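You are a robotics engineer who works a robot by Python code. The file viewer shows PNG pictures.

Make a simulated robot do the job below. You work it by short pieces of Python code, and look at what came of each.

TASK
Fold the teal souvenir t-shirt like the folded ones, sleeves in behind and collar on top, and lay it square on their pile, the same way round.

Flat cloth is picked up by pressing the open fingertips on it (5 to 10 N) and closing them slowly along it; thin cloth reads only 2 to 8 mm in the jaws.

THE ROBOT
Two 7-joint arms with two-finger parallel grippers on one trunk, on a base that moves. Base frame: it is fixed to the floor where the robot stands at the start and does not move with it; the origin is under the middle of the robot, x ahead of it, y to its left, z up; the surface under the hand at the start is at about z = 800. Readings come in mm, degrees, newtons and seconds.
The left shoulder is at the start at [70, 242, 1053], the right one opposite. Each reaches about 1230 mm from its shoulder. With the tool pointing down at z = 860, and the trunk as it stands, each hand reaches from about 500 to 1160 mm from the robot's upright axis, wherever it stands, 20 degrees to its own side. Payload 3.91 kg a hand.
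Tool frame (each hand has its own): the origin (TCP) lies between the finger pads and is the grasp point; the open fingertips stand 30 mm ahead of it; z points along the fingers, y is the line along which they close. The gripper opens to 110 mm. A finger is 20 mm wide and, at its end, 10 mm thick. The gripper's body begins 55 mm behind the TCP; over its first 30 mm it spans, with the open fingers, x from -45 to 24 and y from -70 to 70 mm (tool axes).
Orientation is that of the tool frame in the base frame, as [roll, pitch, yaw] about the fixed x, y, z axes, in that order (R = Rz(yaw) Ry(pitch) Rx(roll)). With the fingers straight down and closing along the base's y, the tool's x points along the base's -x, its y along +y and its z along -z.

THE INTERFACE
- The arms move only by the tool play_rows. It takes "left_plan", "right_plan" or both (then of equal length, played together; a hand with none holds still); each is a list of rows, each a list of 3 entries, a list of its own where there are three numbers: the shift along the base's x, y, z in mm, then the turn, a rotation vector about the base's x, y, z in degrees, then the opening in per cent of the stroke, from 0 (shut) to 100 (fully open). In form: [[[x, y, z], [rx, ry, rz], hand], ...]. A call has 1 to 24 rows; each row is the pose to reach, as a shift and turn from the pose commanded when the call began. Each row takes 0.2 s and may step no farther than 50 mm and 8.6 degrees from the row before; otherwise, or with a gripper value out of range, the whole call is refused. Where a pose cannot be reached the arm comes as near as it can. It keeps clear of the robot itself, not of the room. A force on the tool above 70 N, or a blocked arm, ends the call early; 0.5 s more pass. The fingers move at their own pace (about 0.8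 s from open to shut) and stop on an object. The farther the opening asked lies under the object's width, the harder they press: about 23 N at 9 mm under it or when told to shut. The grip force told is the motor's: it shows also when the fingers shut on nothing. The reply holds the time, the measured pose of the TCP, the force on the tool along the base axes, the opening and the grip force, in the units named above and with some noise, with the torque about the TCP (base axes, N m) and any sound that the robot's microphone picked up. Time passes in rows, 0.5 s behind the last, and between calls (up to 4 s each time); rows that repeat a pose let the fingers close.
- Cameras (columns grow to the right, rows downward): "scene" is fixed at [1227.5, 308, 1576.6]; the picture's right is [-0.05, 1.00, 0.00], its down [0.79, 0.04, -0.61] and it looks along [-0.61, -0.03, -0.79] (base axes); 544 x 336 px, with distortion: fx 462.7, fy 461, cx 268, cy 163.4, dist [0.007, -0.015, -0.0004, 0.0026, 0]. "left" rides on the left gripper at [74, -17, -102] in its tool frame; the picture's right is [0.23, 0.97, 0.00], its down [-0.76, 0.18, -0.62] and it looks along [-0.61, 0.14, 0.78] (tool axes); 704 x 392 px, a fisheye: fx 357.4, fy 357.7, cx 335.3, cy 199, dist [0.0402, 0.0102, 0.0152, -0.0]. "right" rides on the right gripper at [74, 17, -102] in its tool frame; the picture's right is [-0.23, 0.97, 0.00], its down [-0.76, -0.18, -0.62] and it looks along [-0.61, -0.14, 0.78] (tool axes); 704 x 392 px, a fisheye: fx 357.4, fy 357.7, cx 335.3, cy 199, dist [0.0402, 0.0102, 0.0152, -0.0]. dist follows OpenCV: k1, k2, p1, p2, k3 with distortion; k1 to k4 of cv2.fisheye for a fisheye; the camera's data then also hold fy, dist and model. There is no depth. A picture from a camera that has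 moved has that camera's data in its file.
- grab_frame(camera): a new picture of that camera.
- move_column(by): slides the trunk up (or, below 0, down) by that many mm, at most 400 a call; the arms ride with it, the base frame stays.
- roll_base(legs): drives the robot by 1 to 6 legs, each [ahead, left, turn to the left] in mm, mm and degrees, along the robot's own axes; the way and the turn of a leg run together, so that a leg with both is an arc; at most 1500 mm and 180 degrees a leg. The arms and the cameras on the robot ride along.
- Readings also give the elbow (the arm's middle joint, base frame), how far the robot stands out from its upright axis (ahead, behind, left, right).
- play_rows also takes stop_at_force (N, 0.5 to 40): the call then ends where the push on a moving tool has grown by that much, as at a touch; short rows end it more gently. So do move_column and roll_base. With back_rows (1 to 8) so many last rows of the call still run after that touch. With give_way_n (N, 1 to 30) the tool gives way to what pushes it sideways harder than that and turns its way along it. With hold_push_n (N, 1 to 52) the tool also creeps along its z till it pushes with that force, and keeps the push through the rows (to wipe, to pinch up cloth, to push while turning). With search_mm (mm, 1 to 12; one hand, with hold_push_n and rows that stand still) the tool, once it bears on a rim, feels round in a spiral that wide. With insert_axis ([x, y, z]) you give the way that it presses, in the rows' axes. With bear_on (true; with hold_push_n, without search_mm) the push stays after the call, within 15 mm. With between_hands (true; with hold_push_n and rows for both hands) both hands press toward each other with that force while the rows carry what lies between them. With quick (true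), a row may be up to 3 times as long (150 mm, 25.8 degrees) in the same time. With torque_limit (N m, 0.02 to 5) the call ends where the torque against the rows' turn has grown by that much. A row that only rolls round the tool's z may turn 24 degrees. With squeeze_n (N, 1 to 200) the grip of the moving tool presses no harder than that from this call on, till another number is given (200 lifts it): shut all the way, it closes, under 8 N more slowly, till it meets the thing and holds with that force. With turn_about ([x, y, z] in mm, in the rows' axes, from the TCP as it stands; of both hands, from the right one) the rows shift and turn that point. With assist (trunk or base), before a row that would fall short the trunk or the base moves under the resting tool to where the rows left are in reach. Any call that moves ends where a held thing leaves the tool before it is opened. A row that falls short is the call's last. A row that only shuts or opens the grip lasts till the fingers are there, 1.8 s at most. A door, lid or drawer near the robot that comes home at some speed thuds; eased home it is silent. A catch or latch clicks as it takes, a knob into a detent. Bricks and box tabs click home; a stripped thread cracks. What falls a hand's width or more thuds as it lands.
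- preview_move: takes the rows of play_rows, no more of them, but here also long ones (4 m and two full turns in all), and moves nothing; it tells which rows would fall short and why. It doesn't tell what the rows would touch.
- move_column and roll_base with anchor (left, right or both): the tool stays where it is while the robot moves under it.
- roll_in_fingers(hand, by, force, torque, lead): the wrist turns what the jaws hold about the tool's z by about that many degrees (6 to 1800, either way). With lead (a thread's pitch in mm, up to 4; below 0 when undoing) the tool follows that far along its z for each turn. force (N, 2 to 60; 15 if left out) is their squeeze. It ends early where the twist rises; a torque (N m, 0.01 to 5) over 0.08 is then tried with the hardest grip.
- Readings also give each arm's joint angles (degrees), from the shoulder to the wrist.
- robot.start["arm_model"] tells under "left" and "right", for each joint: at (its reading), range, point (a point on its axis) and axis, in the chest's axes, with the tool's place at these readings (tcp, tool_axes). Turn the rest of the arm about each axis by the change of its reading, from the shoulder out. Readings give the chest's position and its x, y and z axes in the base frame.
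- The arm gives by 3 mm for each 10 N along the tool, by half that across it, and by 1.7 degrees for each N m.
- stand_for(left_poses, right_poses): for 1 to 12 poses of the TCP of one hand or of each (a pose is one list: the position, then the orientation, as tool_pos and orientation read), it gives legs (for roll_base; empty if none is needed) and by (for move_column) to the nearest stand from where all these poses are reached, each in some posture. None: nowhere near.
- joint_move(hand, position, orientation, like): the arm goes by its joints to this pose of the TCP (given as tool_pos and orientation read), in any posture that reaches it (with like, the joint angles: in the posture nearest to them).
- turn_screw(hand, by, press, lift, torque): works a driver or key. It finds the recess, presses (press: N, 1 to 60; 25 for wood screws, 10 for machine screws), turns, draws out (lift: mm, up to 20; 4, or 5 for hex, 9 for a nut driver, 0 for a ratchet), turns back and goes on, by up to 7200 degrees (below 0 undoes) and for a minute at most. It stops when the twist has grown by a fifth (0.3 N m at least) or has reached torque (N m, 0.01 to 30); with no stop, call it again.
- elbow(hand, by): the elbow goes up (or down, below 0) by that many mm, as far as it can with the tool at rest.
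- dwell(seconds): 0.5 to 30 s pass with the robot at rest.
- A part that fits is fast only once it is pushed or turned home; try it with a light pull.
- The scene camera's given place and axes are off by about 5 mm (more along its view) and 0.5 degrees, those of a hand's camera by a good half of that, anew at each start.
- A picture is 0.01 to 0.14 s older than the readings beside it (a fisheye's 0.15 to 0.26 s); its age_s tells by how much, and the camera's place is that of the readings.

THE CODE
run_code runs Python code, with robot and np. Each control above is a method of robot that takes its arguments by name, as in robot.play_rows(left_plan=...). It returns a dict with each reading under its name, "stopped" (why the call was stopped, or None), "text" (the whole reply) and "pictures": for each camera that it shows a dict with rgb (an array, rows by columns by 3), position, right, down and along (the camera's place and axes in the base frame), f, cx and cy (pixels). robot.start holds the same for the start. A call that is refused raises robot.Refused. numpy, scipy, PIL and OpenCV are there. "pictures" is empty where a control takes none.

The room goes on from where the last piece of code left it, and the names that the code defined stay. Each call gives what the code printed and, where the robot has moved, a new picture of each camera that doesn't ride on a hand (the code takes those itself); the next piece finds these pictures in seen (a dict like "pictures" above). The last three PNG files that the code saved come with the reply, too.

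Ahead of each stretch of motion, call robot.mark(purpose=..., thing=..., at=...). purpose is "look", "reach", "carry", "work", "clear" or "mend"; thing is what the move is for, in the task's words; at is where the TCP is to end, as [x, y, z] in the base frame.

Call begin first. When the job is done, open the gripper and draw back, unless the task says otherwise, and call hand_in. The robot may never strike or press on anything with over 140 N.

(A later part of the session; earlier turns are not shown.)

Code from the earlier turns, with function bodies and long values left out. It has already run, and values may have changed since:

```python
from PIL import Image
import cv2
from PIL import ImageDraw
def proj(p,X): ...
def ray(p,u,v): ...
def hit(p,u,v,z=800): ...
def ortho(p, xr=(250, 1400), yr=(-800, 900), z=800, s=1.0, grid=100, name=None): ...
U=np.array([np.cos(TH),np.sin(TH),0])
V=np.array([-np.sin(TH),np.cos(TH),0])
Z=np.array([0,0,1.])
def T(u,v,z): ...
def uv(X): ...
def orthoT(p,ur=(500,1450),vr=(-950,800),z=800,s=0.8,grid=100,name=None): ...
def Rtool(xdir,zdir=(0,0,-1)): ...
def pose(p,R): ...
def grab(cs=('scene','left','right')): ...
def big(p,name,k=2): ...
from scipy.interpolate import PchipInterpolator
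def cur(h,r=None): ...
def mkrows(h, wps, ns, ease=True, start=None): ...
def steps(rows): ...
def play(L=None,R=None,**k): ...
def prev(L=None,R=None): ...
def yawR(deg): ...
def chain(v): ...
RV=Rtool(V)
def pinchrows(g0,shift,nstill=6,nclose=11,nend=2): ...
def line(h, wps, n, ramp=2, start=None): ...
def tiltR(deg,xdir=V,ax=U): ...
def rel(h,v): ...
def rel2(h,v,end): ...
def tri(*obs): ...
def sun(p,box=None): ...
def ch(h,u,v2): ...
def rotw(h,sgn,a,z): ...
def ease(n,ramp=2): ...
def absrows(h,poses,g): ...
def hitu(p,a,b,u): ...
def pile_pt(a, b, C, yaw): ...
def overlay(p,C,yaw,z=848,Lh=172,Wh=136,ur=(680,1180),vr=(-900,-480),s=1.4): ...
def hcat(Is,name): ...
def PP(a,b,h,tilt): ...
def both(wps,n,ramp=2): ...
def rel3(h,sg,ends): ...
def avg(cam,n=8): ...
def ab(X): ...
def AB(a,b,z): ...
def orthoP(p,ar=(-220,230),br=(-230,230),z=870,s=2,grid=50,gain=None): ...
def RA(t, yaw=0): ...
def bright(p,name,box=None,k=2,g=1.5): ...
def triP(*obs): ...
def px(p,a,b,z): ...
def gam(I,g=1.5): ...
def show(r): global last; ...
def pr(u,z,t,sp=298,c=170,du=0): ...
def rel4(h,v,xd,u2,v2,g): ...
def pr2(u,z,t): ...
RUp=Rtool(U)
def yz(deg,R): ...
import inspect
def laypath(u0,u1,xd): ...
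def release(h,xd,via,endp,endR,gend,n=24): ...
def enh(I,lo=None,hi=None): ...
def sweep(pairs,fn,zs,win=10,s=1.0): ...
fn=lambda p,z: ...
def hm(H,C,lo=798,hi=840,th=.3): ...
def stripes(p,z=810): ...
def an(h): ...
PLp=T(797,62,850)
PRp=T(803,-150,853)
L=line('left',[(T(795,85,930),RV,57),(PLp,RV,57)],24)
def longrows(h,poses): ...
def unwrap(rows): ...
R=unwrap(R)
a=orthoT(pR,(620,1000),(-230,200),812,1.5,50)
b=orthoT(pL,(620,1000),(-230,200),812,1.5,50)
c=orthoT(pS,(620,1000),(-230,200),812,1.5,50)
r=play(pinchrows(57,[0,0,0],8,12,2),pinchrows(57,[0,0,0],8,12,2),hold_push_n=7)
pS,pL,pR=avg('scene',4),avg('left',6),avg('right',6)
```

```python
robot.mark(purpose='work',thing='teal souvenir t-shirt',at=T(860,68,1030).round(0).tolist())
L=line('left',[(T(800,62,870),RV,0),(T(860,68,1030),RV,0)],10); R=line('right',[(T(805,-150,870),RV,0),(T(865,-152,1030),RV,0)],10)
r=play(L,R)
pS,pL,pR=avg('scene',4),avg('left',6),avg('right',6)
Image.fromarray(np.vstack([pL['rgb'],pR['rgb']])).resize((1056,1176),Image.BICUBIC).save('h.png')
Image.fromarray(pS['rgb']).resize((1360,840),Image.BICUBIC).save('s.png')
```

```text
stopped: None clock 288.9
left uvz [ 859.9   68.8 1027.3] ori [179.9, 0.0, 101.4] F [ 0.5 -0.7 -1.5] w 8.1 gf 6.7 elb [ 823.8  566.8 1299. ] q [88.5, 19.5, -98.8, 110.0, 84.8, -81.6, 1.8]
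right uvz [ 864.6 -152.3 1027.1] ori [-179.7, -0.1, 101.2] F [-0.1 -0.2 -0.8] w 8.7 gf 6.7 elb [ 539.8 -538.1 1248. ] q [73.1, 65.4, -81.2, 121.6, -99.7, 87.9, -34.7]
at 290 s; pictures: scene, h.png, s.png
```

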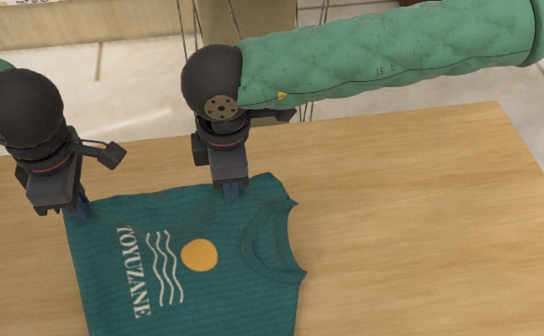

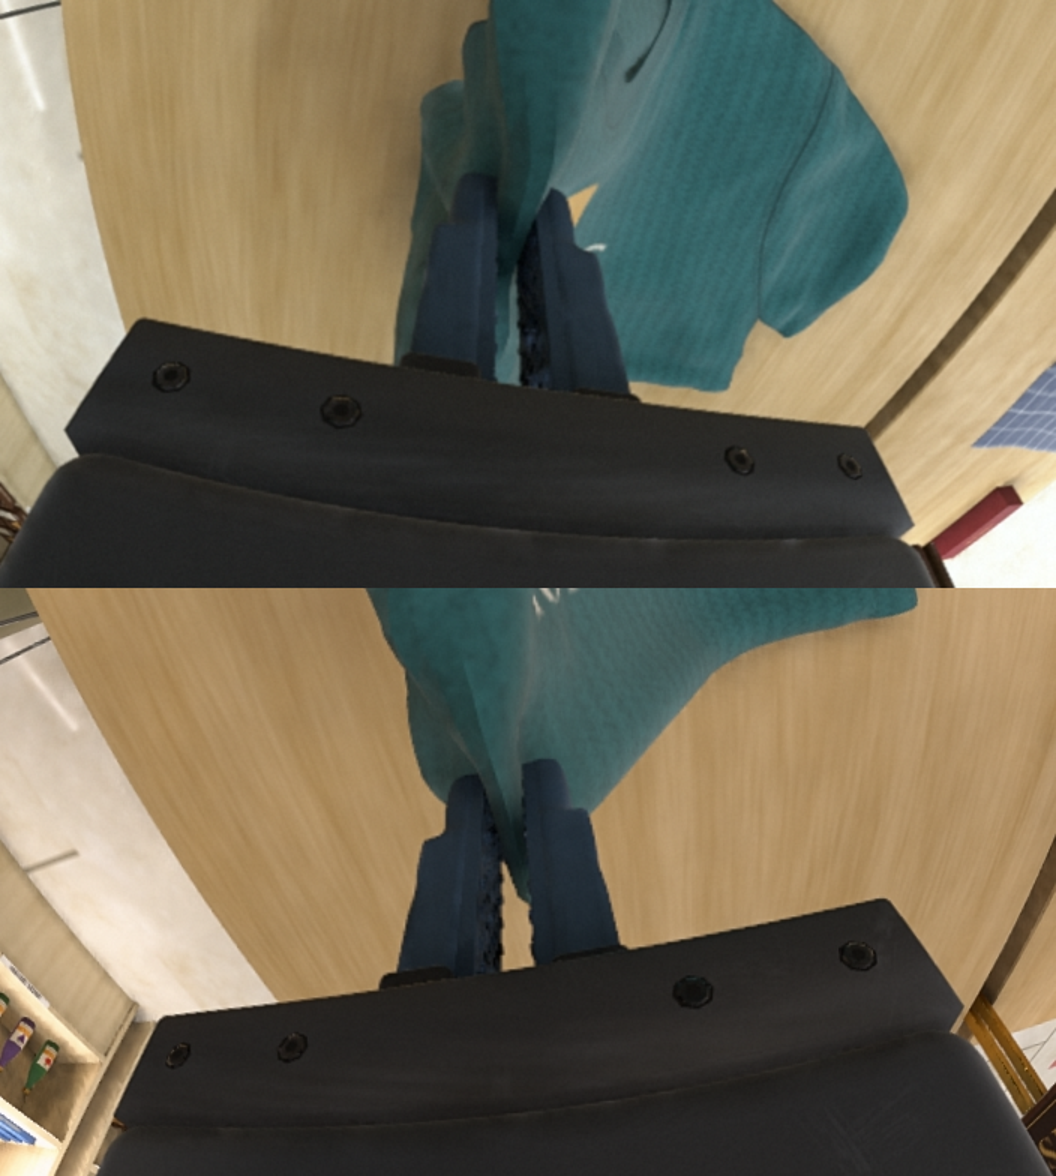

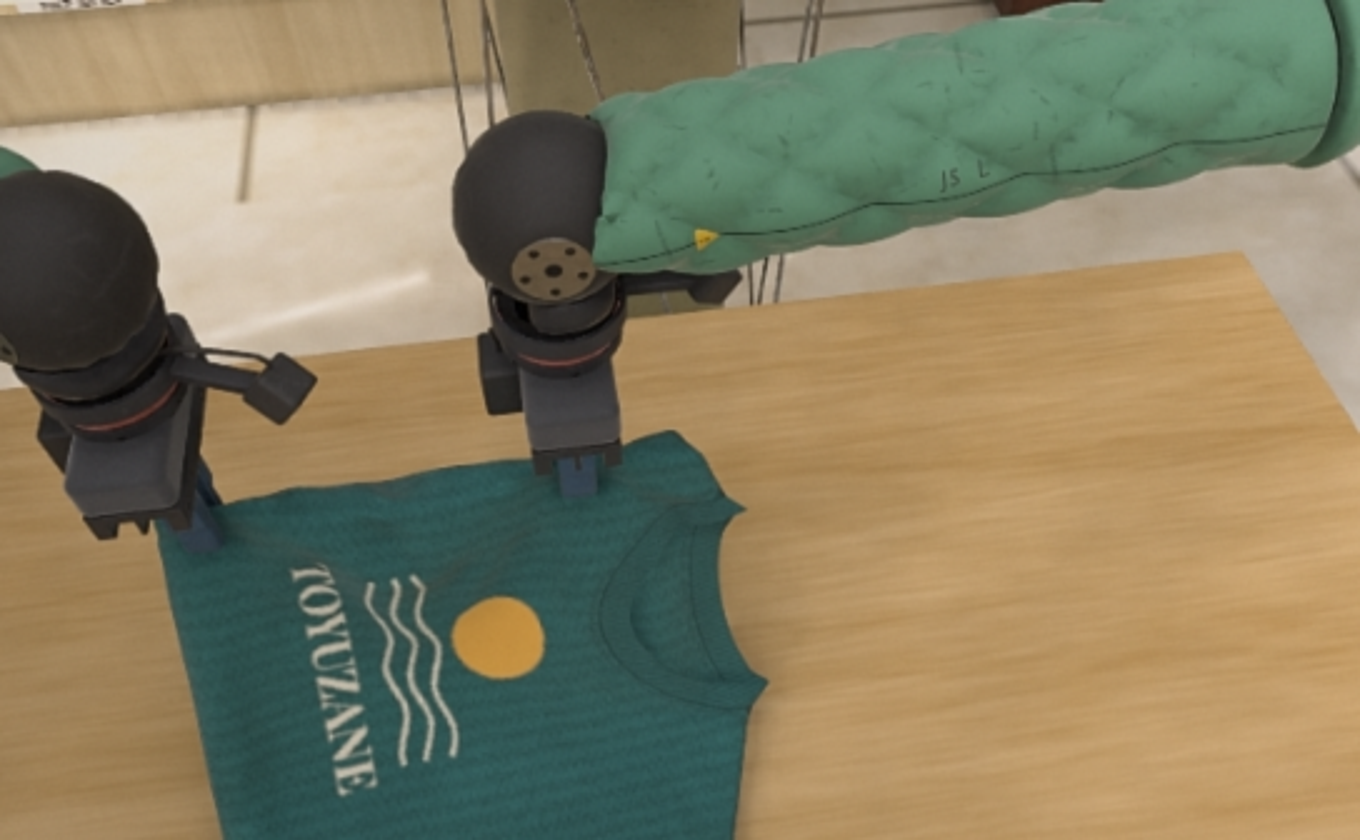

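```python
def pair(c,yaw,span,tilt=0):
    # c: centre of the two TCPs; yaw: direction from right hand to left hand, degrees from U; tilt: fingers lean to the print side
    d=np.cos(np.radians(yaw))*U+np.sin(np.radians(yaw))*V; n=np.cross(d,Z)
    Rr=Rtool(d,np.sin(np.radians(tilt))*n-np.cos(np.radians(tilt))*Z)
    return (c+d*span/2,Rr),(c-d*span/2,Rr)
def pairrows(cs,yaws,spans,tilts,g=0.0):
    P=[pair(*a) for a in zip(cs,yaws,spans,tilts)]
    return unwrap(absrows('left',[p[0] for p in P],g)),unwrap(absrows('right',[p[1] for p in P],g))
pl,pr=cur('left')[0],cur('right')[0]; c0=(pl+pr)/2; d=uv(pl-pr); y0=np.degrees(np.arctan2(d[1],d[0])); print(uv(c0),y0)
n=24; i=np.arange(1,n+1)
zz=PchipInterpolator([0,1,2,12,17,21,24],[1030,1042,1068,1360,1435,1448,1450])(i)
uu=PchipInterpolator([0,12,24],[862,915,895])(i)
sm=lambda x: (lambda t:t*t*(3-2*t))(np.clip(x,0,1))
w=np.array([0]*8+list(ease(16,3)))
vv=-42+(200+42)*w; yaws=90.5+(-2.5-90.5)*w
cs=[T(a,b,c) for a,b,c in zip(uu,vv,zz)]; spans=221+6*sm(i/8)
L,R=pairrows(cs,yaws,spans,[0]*n); prev(L,R)
```

```text
[ 862.3  -41.8 1027.2] 91.19187050279142
L steps (33.0, 7.2) 24
R steps (33.8, 7.2) 24
every row is in reach
at 290 s; pictures: scene
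```

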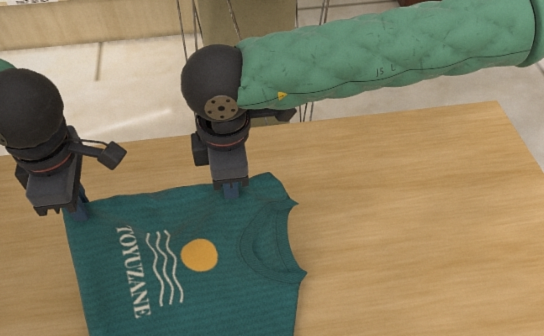

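```python
robot.mark(purpose='carry',thing='teal souvenir t-shirt',at=T(1008,195,1450).round(0).tolist())
r=play(L,R)
pS,pL,pR=avg('scene',4),avg('left',4),avg('right',4)
Image.fromarray(np.vstack([pL['rgb'],pR['rgb']])).resize((1056,1176),Image.BICUBIC).save('h.png')
Image.fromarray(pS['rgb']).resize((1360,840),Image.BICUBIC).save('s.png')
```

```text
stopped: None clock 295.6
left uvz [1007.5  195.1 1450. ] ori [179.9, -0.2, 8.8] F [ 0.3 -0.5 -1.3] w 8.1 gf 6.5 elb [ 768.6  622.6 1510. ] q [112.1, 25.6, -85.1, 88.3, 109.3, -104.2, -115.9]
right uvz [ 780.7  205.3 1450.1] ori [179.8, 0.3, 8.6] F [ 0.1 -0.3 -0.7] w 8.4 gf 5.8 elb [ 706.6 -287.7 1587. ] q [122.9, 28.5, -87.5, 113.9, -56.5, 94.5, 89.5]
at 297 s; pictures: scene, h.png, s.png
```

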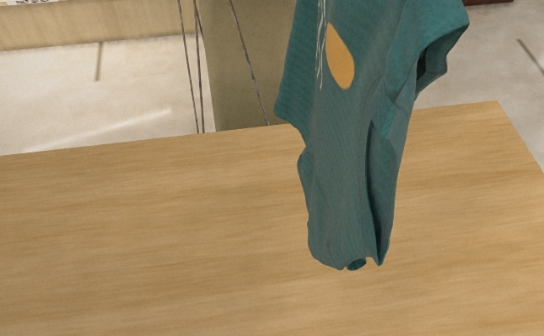

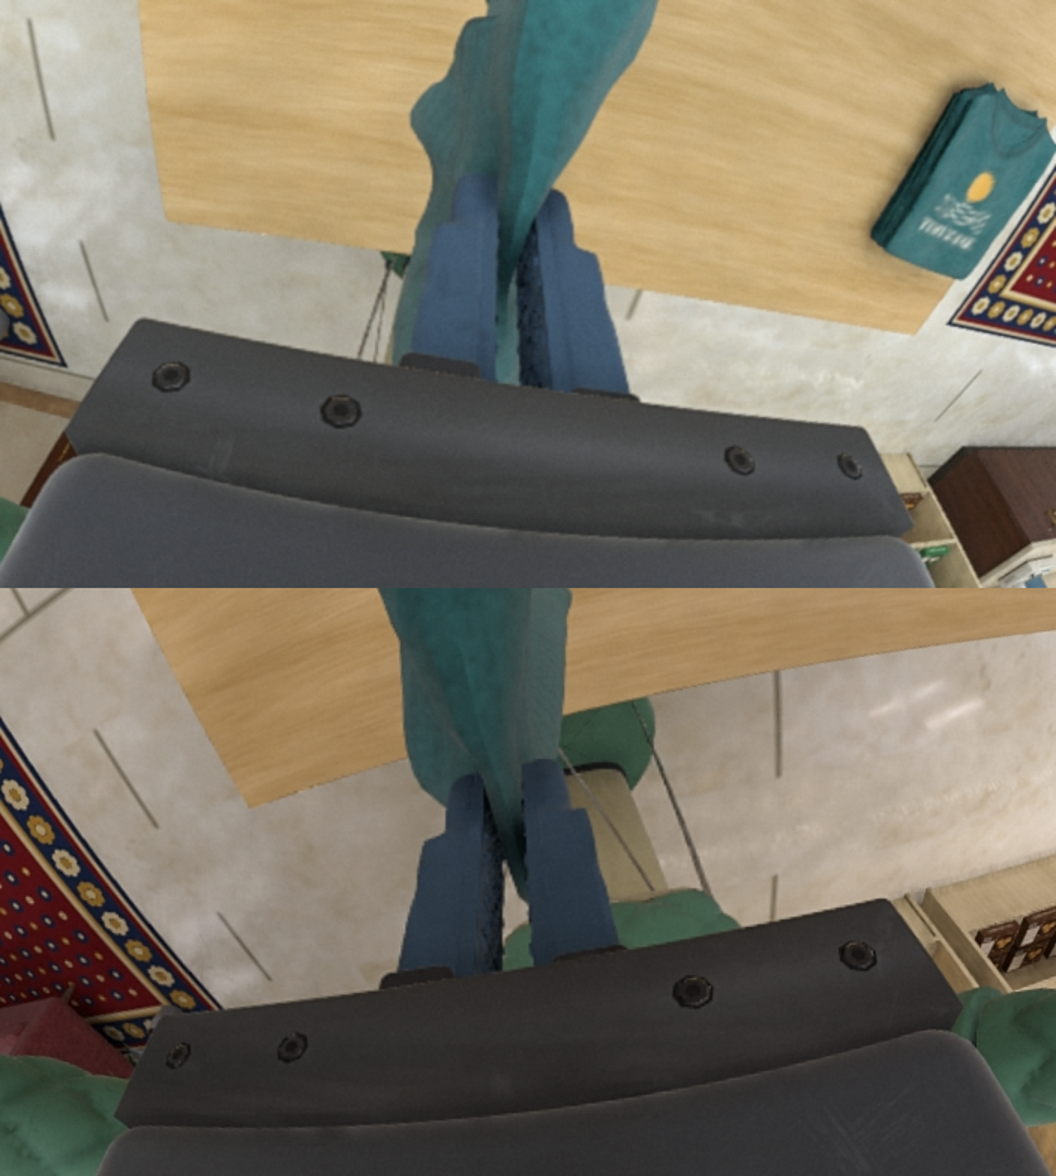

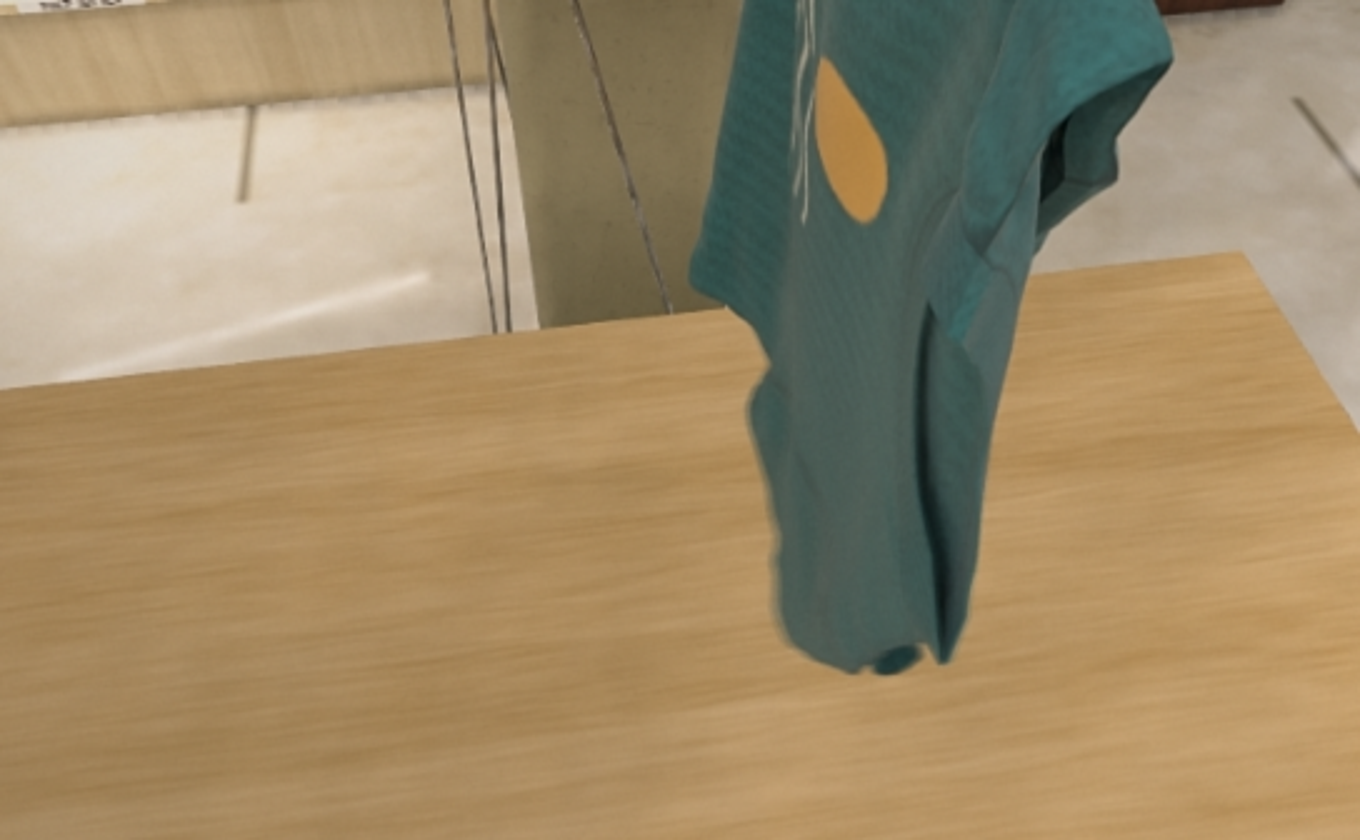

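```python
pS=avg('scene',8)
gam(pS['rgb'],0.7) if False else None
im=np.clip(255*(pS['rgb']/255.)**0.7,0,255).astype('u1')
Image.fromarray(im[0:290,250:490]).resize((960,1160),Image.BICUBIC).save('s.png')
pl,pr=cur('left')[0],cur('right')[0]; d=(pl-pr)/np.linalg.norm(pl-pr); nrm=np.cross(Z,d)
def vplane(p,off=0,s=1.5):
    a=np.arange(-120,420,1/s); z=np.arange(1450,820,-1/s); Aa,Zz=np.meshgrid(a,z)
    G=np.array([pr[0],pr[1],0])+Aa[...,None]*d+off*nrm+Zz[...,None]*Z
    u,v,ok=proj(p,G); u=np.where(ok,u,-10); v=np.where(ok,v,-10)
    I=Image.fromarray(cv2.remap(im,u.astype('f4'),v.astype('f4'),cv2.INTER_CUBIC)); D=ImageDraw.Draw(I,'RGBA')
    for x in range(-100,420,50): D.line([((x+120)*s,0),((x+120)*s,I.height)],fill=(255,255,255,50)); D.text(((x+120)*s+2,2),str(x),fill=(255,0,0,255))
    for zz in range(850,1450,50): D.line([(0,(1450-zz)*s),(I.width,(1450-zz)*s)],fill=(255,255,255,50)); D.text((2,(1450-zz)*s),str(zz),fill=(255,0,0,255))
    return I
vplane(pS).save('o.png')
```

```text
at 301 s; pictures: s.png, o.png
```

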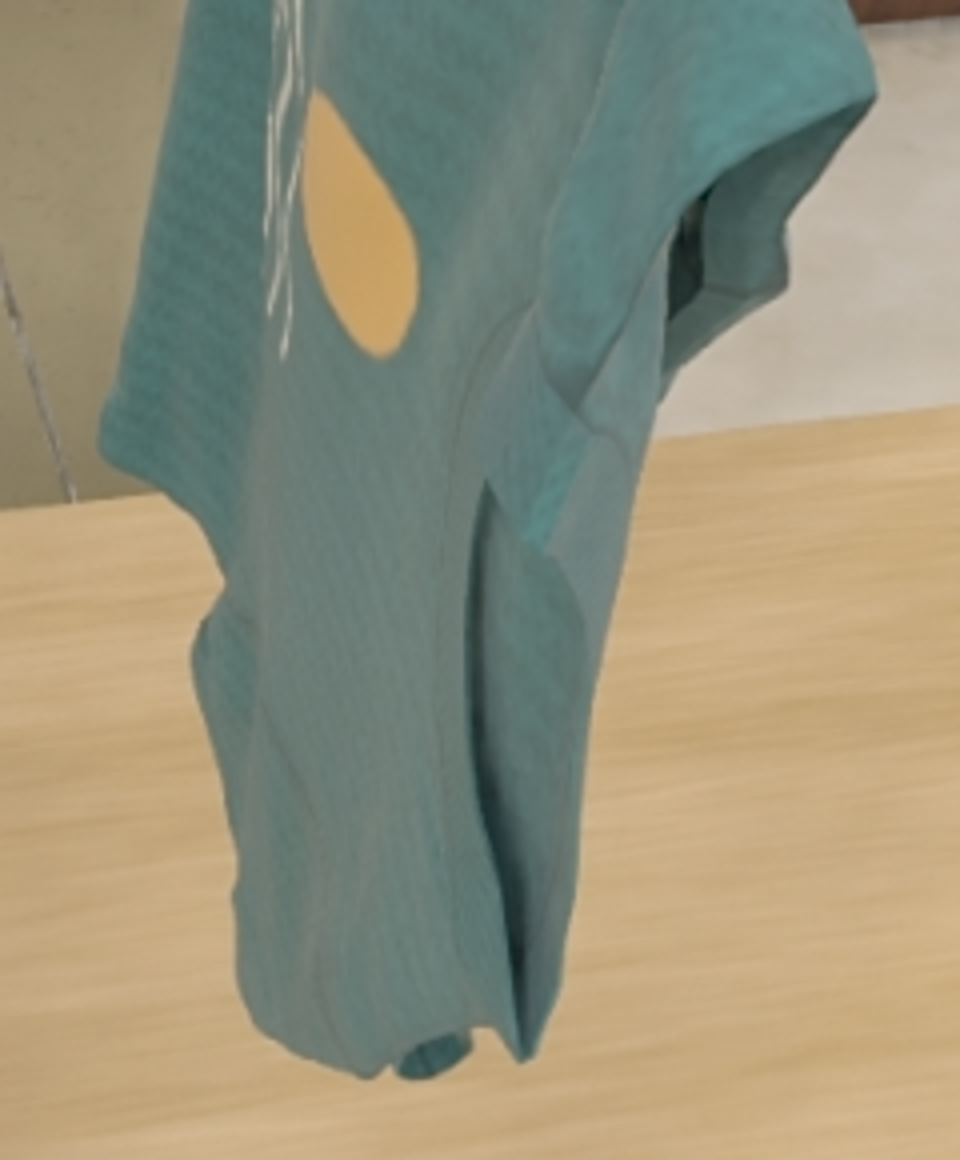

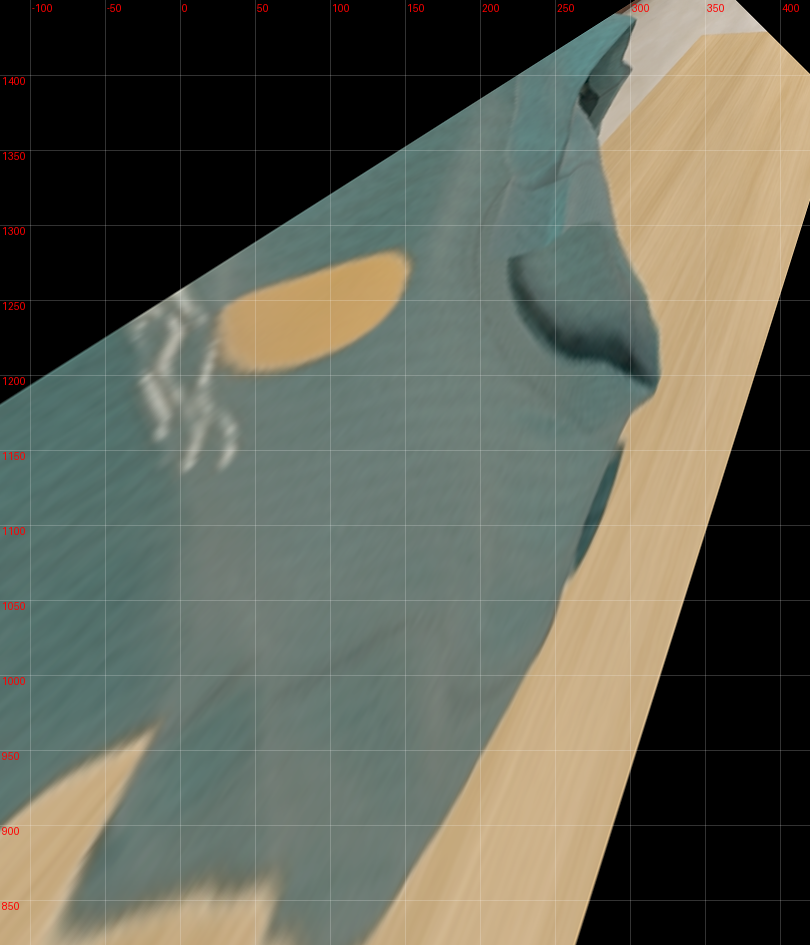

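```python
def rayof(p,px):
    X=hit(p,px[0],px[1],800) if len(inspect.signature(hit).parameters)>=4 else hit(p,px,800)
    X=np.array(X,float).reshape(-1)[:3]; o=np.array(p['position'],float); return o,(X-o)/np.linalg.norm(X-o)
for nm,(cx_,cy_),y in [('sleeve tip',(240,990),372),('seam',(370,1080),483),('far collar tip',(525,1060),544),('sleeve low corner',(195,640),245),('armpit',(225,580),257),('fold corner',(100,440),188),('sun',(365,230),366),('curl',(430,1075),450),('near shoulder ridge',(875,95),510)]:
    o,rd=rayof(pS,(250+cx_/4,cy_/4)); t=((y-218)-(o-pr)@d)/(rd@d); X=o+t*rd
    print(nm,'z',X[2].round(),'offset left',((X-pr)@nrm).round())
```

```text
sleeve tip z 916.0 offset left -18.0
seam z 1070.0 offset left -8.0
far collar tip z 1210.0 offset left -5.0
sleeve low corner z 981.0 offset left -20.0
armpit z 1032.0 offset left -13.0
fold corner z 1043.0 offset left -54.0
sun z 1291.0 offset left -14.0
curl z 994.0 offset left 29.0
near shoulder ridge z 1428.0 offset left 8.0
at 301 s; pictures: none, as the robot has not moved
```

```python
print({k:v for k,v in last.items() if k not in('text','pictures') and not k.startswith('left_') and not k.startswith('right_')})
print('hands ab now',ab(cur('left')[0]),ab(cur('right')[0]))
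for sh in (755,):
    W=[(137,1400,-4),(-62,1290,-15),(-169,1140,-8),(-100,1085,8),(20,990,24),(105,915,33)]
    cs=[AB(-28,b,z)+sh*V for b,z,t in W]
    LL,RR=pairrows(cs,[-2.5]*len(W),[227]*len(W),[w[2] for w in W])
    print(robot.preview_move(left_plan=LL,right_plan=RR)['text'])
```

```text
{'stopped': None, 'clock': 295.6, "left joints allow a turn about the tool's z of": [50.0, -320.0], "right joints allow a turn about the tool's z of": [130.0, -270.0], 'trunk travel left (down, up)': [-764.0, 176.0], 'robot x, y, heading': [188.7, 228.5, 10.7], 'stands out': [880.0, 270.0, 530.0, 540.0], 'chest position': [201.2, 228.0, 1317.5], 'chest axes': [[0.9828, 0.1843, -0.01], [-0.1843, 0.9829, -0.0001], [0.0099, 0.0019, 0.9999]]}
hands ab now [  44.7  889.9 1450. ] [-182.3  890.2 1450.1]
every row is in reach
at 304 s; pictures: scene
```

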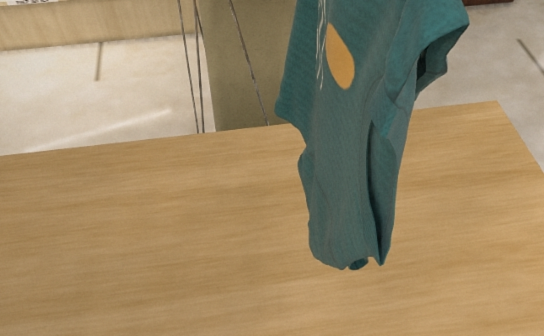

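```python
robot.mark(purpose='carry',thing='teal souvenir t-shirt',at=AB(84,137,1450).round(0).tolist())
r=robot.roll_base(legs=[[10,-752,0]]); show(r)
print(r['robot x, y, heading'],uv(np.array(r['robot x, y, heading'][:2]+[0])))
print('hands ab',ab(cur('left')[0]),ab(cur('right')[0]))
pL,pR=avg('left',8),avg('right',8)
Image.fromarray(np.vstack([pL['rgb'],pR['rgb']])).resize((1056,1176),Image.BICUBIC).save('h.png')
orthoP(pL,(-260,260),(-230,260),860,2,50).save('o.png')
```

```text
stopped: None clock 309.4
left uvz [1004.6 -577.5 1449.8] ori [179.9, -0.2, 8.0] F [ 0.3 -0.6 -1.3] w 8.1 gf 6.6 elb [ 771.  -147.6 1510. ] q [112.1, 25.6, -85.1, 88.3, 109.3, -104.2, -115.9]
right uvz [ 778.3 -564.4 1449.3] ori [179.8, 0.3, 7.8] F [ 0.  -0.4 -0.7] w 8.4 gf 6.4 elb [  697.9 -1057.7  1587. ] q [122.8, 28.5, -87.5, 113.9, -56.5, 94.5, 89.4]
[334.1, -526.0, 9.9] [ 225.6 -580.9    0. ]
hands ab [  75.5  117.9 1449.8] [-151.1  121.1 1449.3]
at 311 s; pictures: scene, h.png, o.png
```

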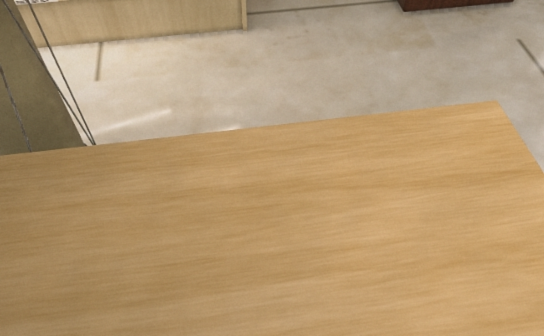

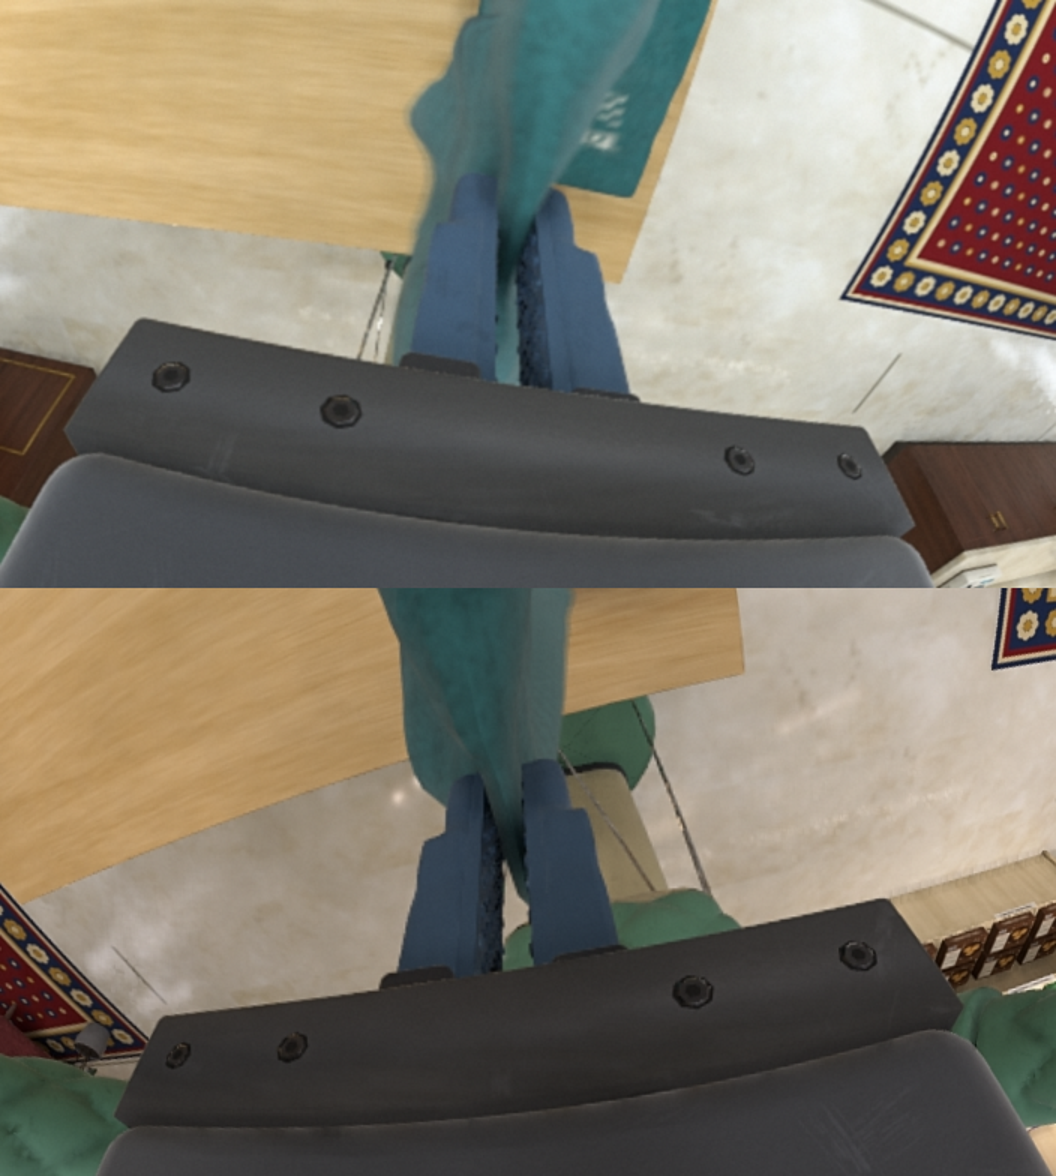

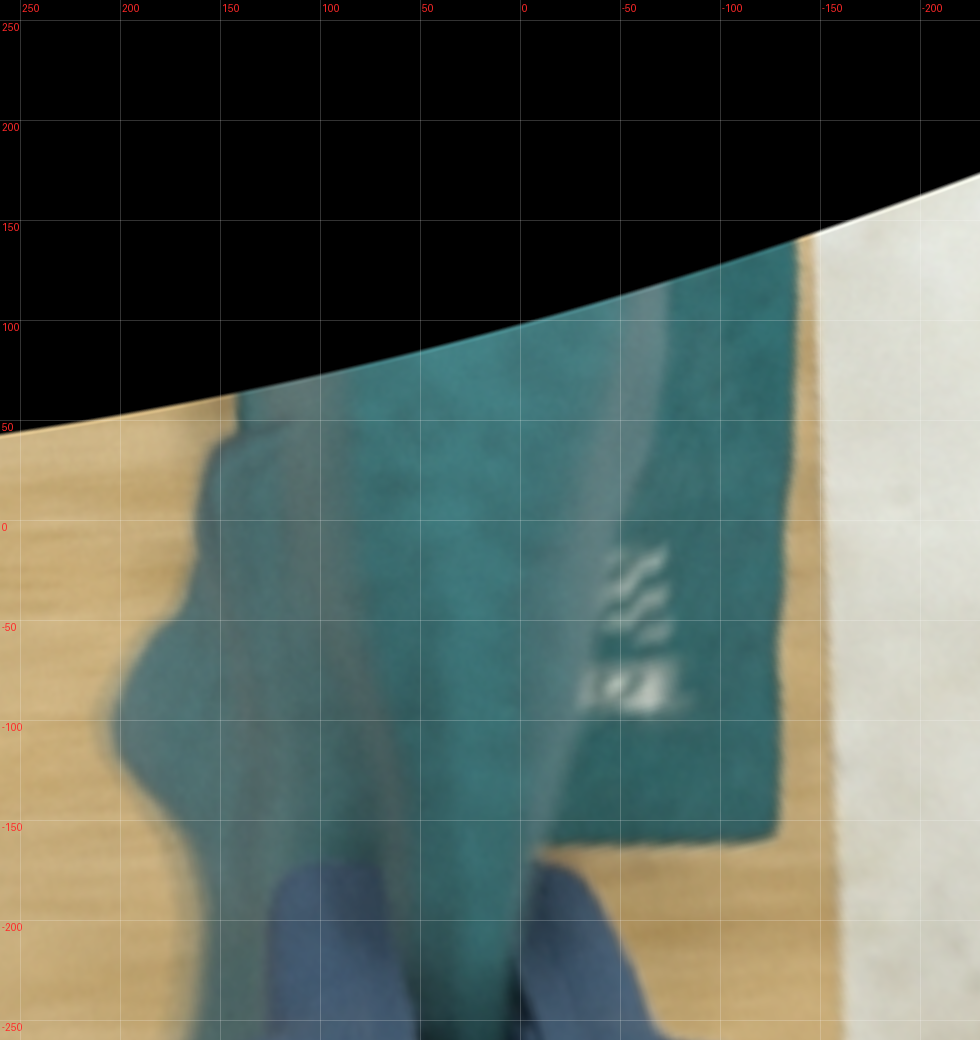

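```python
def pairpath(W,n,ramp=2,span=227,yaw=-2.5):
    # W rows: (a,b,z,tilt), first = start
    W=np.array(W,float); dd=np.maximum(np.linalg.norm(np.diff(W[:,:3],axis=0),axis=1),np.abs(np.diff(W[:,3]))*4); t=np.concatenate([[0],np.cumsum(dd)]); t/=t[-1]
    Q=PchipInterpolator(t,W)(np.clip(ease(n,ramp),0,1))
    return pairrows([AB(*q[:3]) for q in Q],np.broadcast_to(yaw,n),np.broadcast_to(span,n),Q[:,3])
c=ab((cur('left')[0]+cur('right')[0])/2)
W=[(c[0],c[1],1450,0),(-29,140,1402,-3),(-28,100,1370,-7),(-28,20,1330,-12),(-28,-64,1285,-15),(-28,-127,1217,-13),(-28,-160,1162,-9),(-28,-167,1142,-6)]
L,R=pairpath(W,24); prev(L,R)
robot.mark(purpose='carry',thing='teal souvenir t-shirt',at=AB(85,-167,1142).round(0).tolist())
if 'every row' in robot.preview_move(left_plan=L,right_plan=R)['text']:
    r=play(L,R)
    pL,pR=avg('left',8),avg('right',8)
    Image.fromarray(np.vstack([np.clip(255*(p['rgb']/255.)**0.75,0,255).astype('u1') for p in (pL,pR)])).resize((1408,1568),Image.BICUBIC).save('h.png')
    orthoP(pL,(-260,200),(-260,230),864,2,50).save('o.png')
```

```text
L steps (23.7, 1.9) 24
R steps (23.7, 1.9) 24
every row is in reach
stopped: None clock 316.9
left uvz [1002.9 -862.6 1141.6] ori [-174.0, 0.0, 8.7] F [ 0.1 -0.5 -1.1] w 7.8 gf 6.3 elb [ 834.9 -401.8 1383. ] q [97.4, -1.6, -97.8, 74.3, 97.1, -89.7, -106.1]
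right uvz [ 776.2 -853.4 1141.6] ori [-173.7, 0.1, 8.8] F [ 0.3 -0.6 -0.6] w 8.4 gf 6.3 elb [  525.9 -1308.1  1361. ] q [101.2, 66.3, -100.0, 134.1, -84.8, 81.3, 68.2]
at 317 s; pictures: scene, h.png, o.png
```

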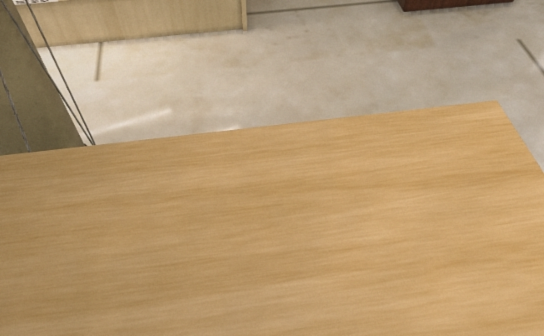

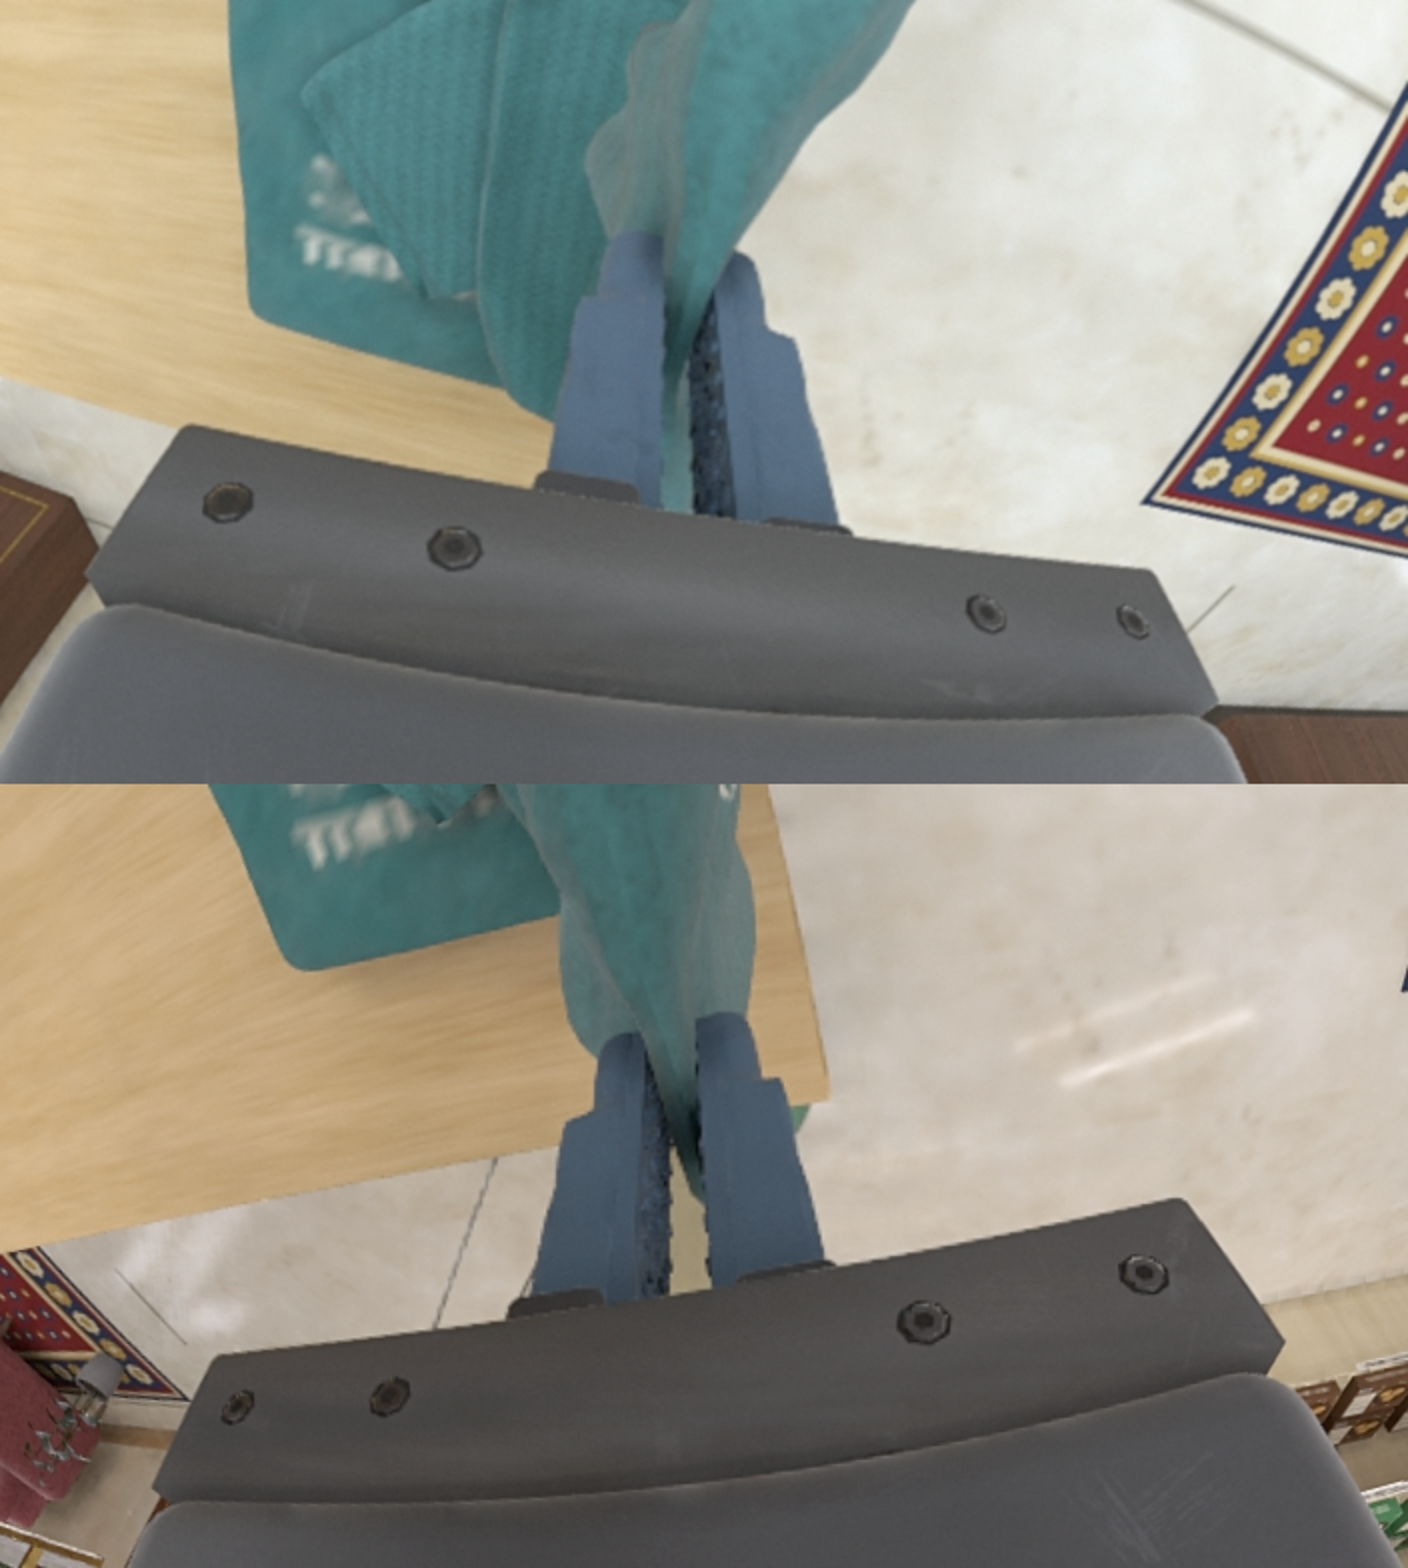

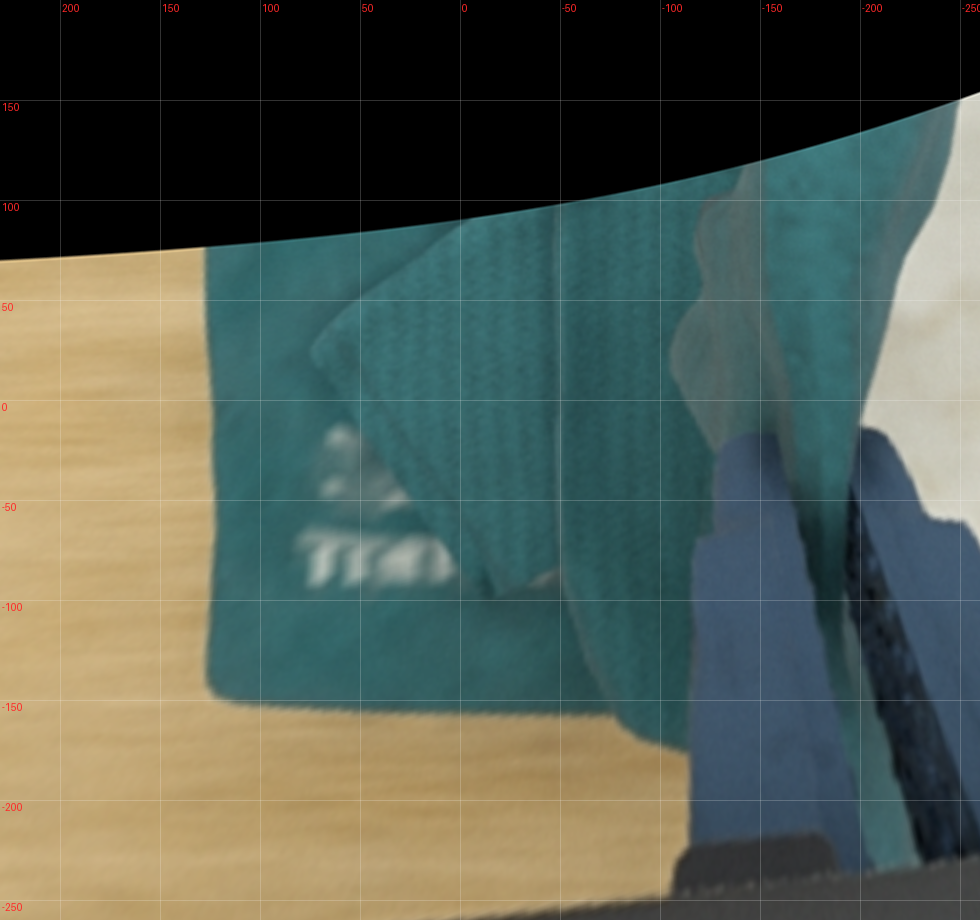

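```python
pL,pR=avg('left',24),avg('right',24)
def crop(p,box,k,lo=None,hi=None):
    x0,y0,x1,y1=box; c=p['rgb'][y0:y1,x0:x1].astype('f4'); g=c[...,1]*.6+c[...,2]*.4
    m=c[...,0]<c[...,1]*0.85
    a,b=np.percentile(g[m],[0.3,99.7]) if lo is None else (lo,hi)
    return Image.fromarray(np.clip((g-a)*235/(b-a)+10,0,255).astype('u1')).resize(((x1-x0)*k,(y1-y0)*k),Image.BICUBIC)
crop(pL,(130,0,350,230),5).save('l.png'); crop(pR,(130,0,400,150),5).save('r.png')
orthoP(pR,(-260,0),(-260,230),852,2,50).save('o.png')
```

```text
at 317 s; pictures: l.png, r.png, o.png
```

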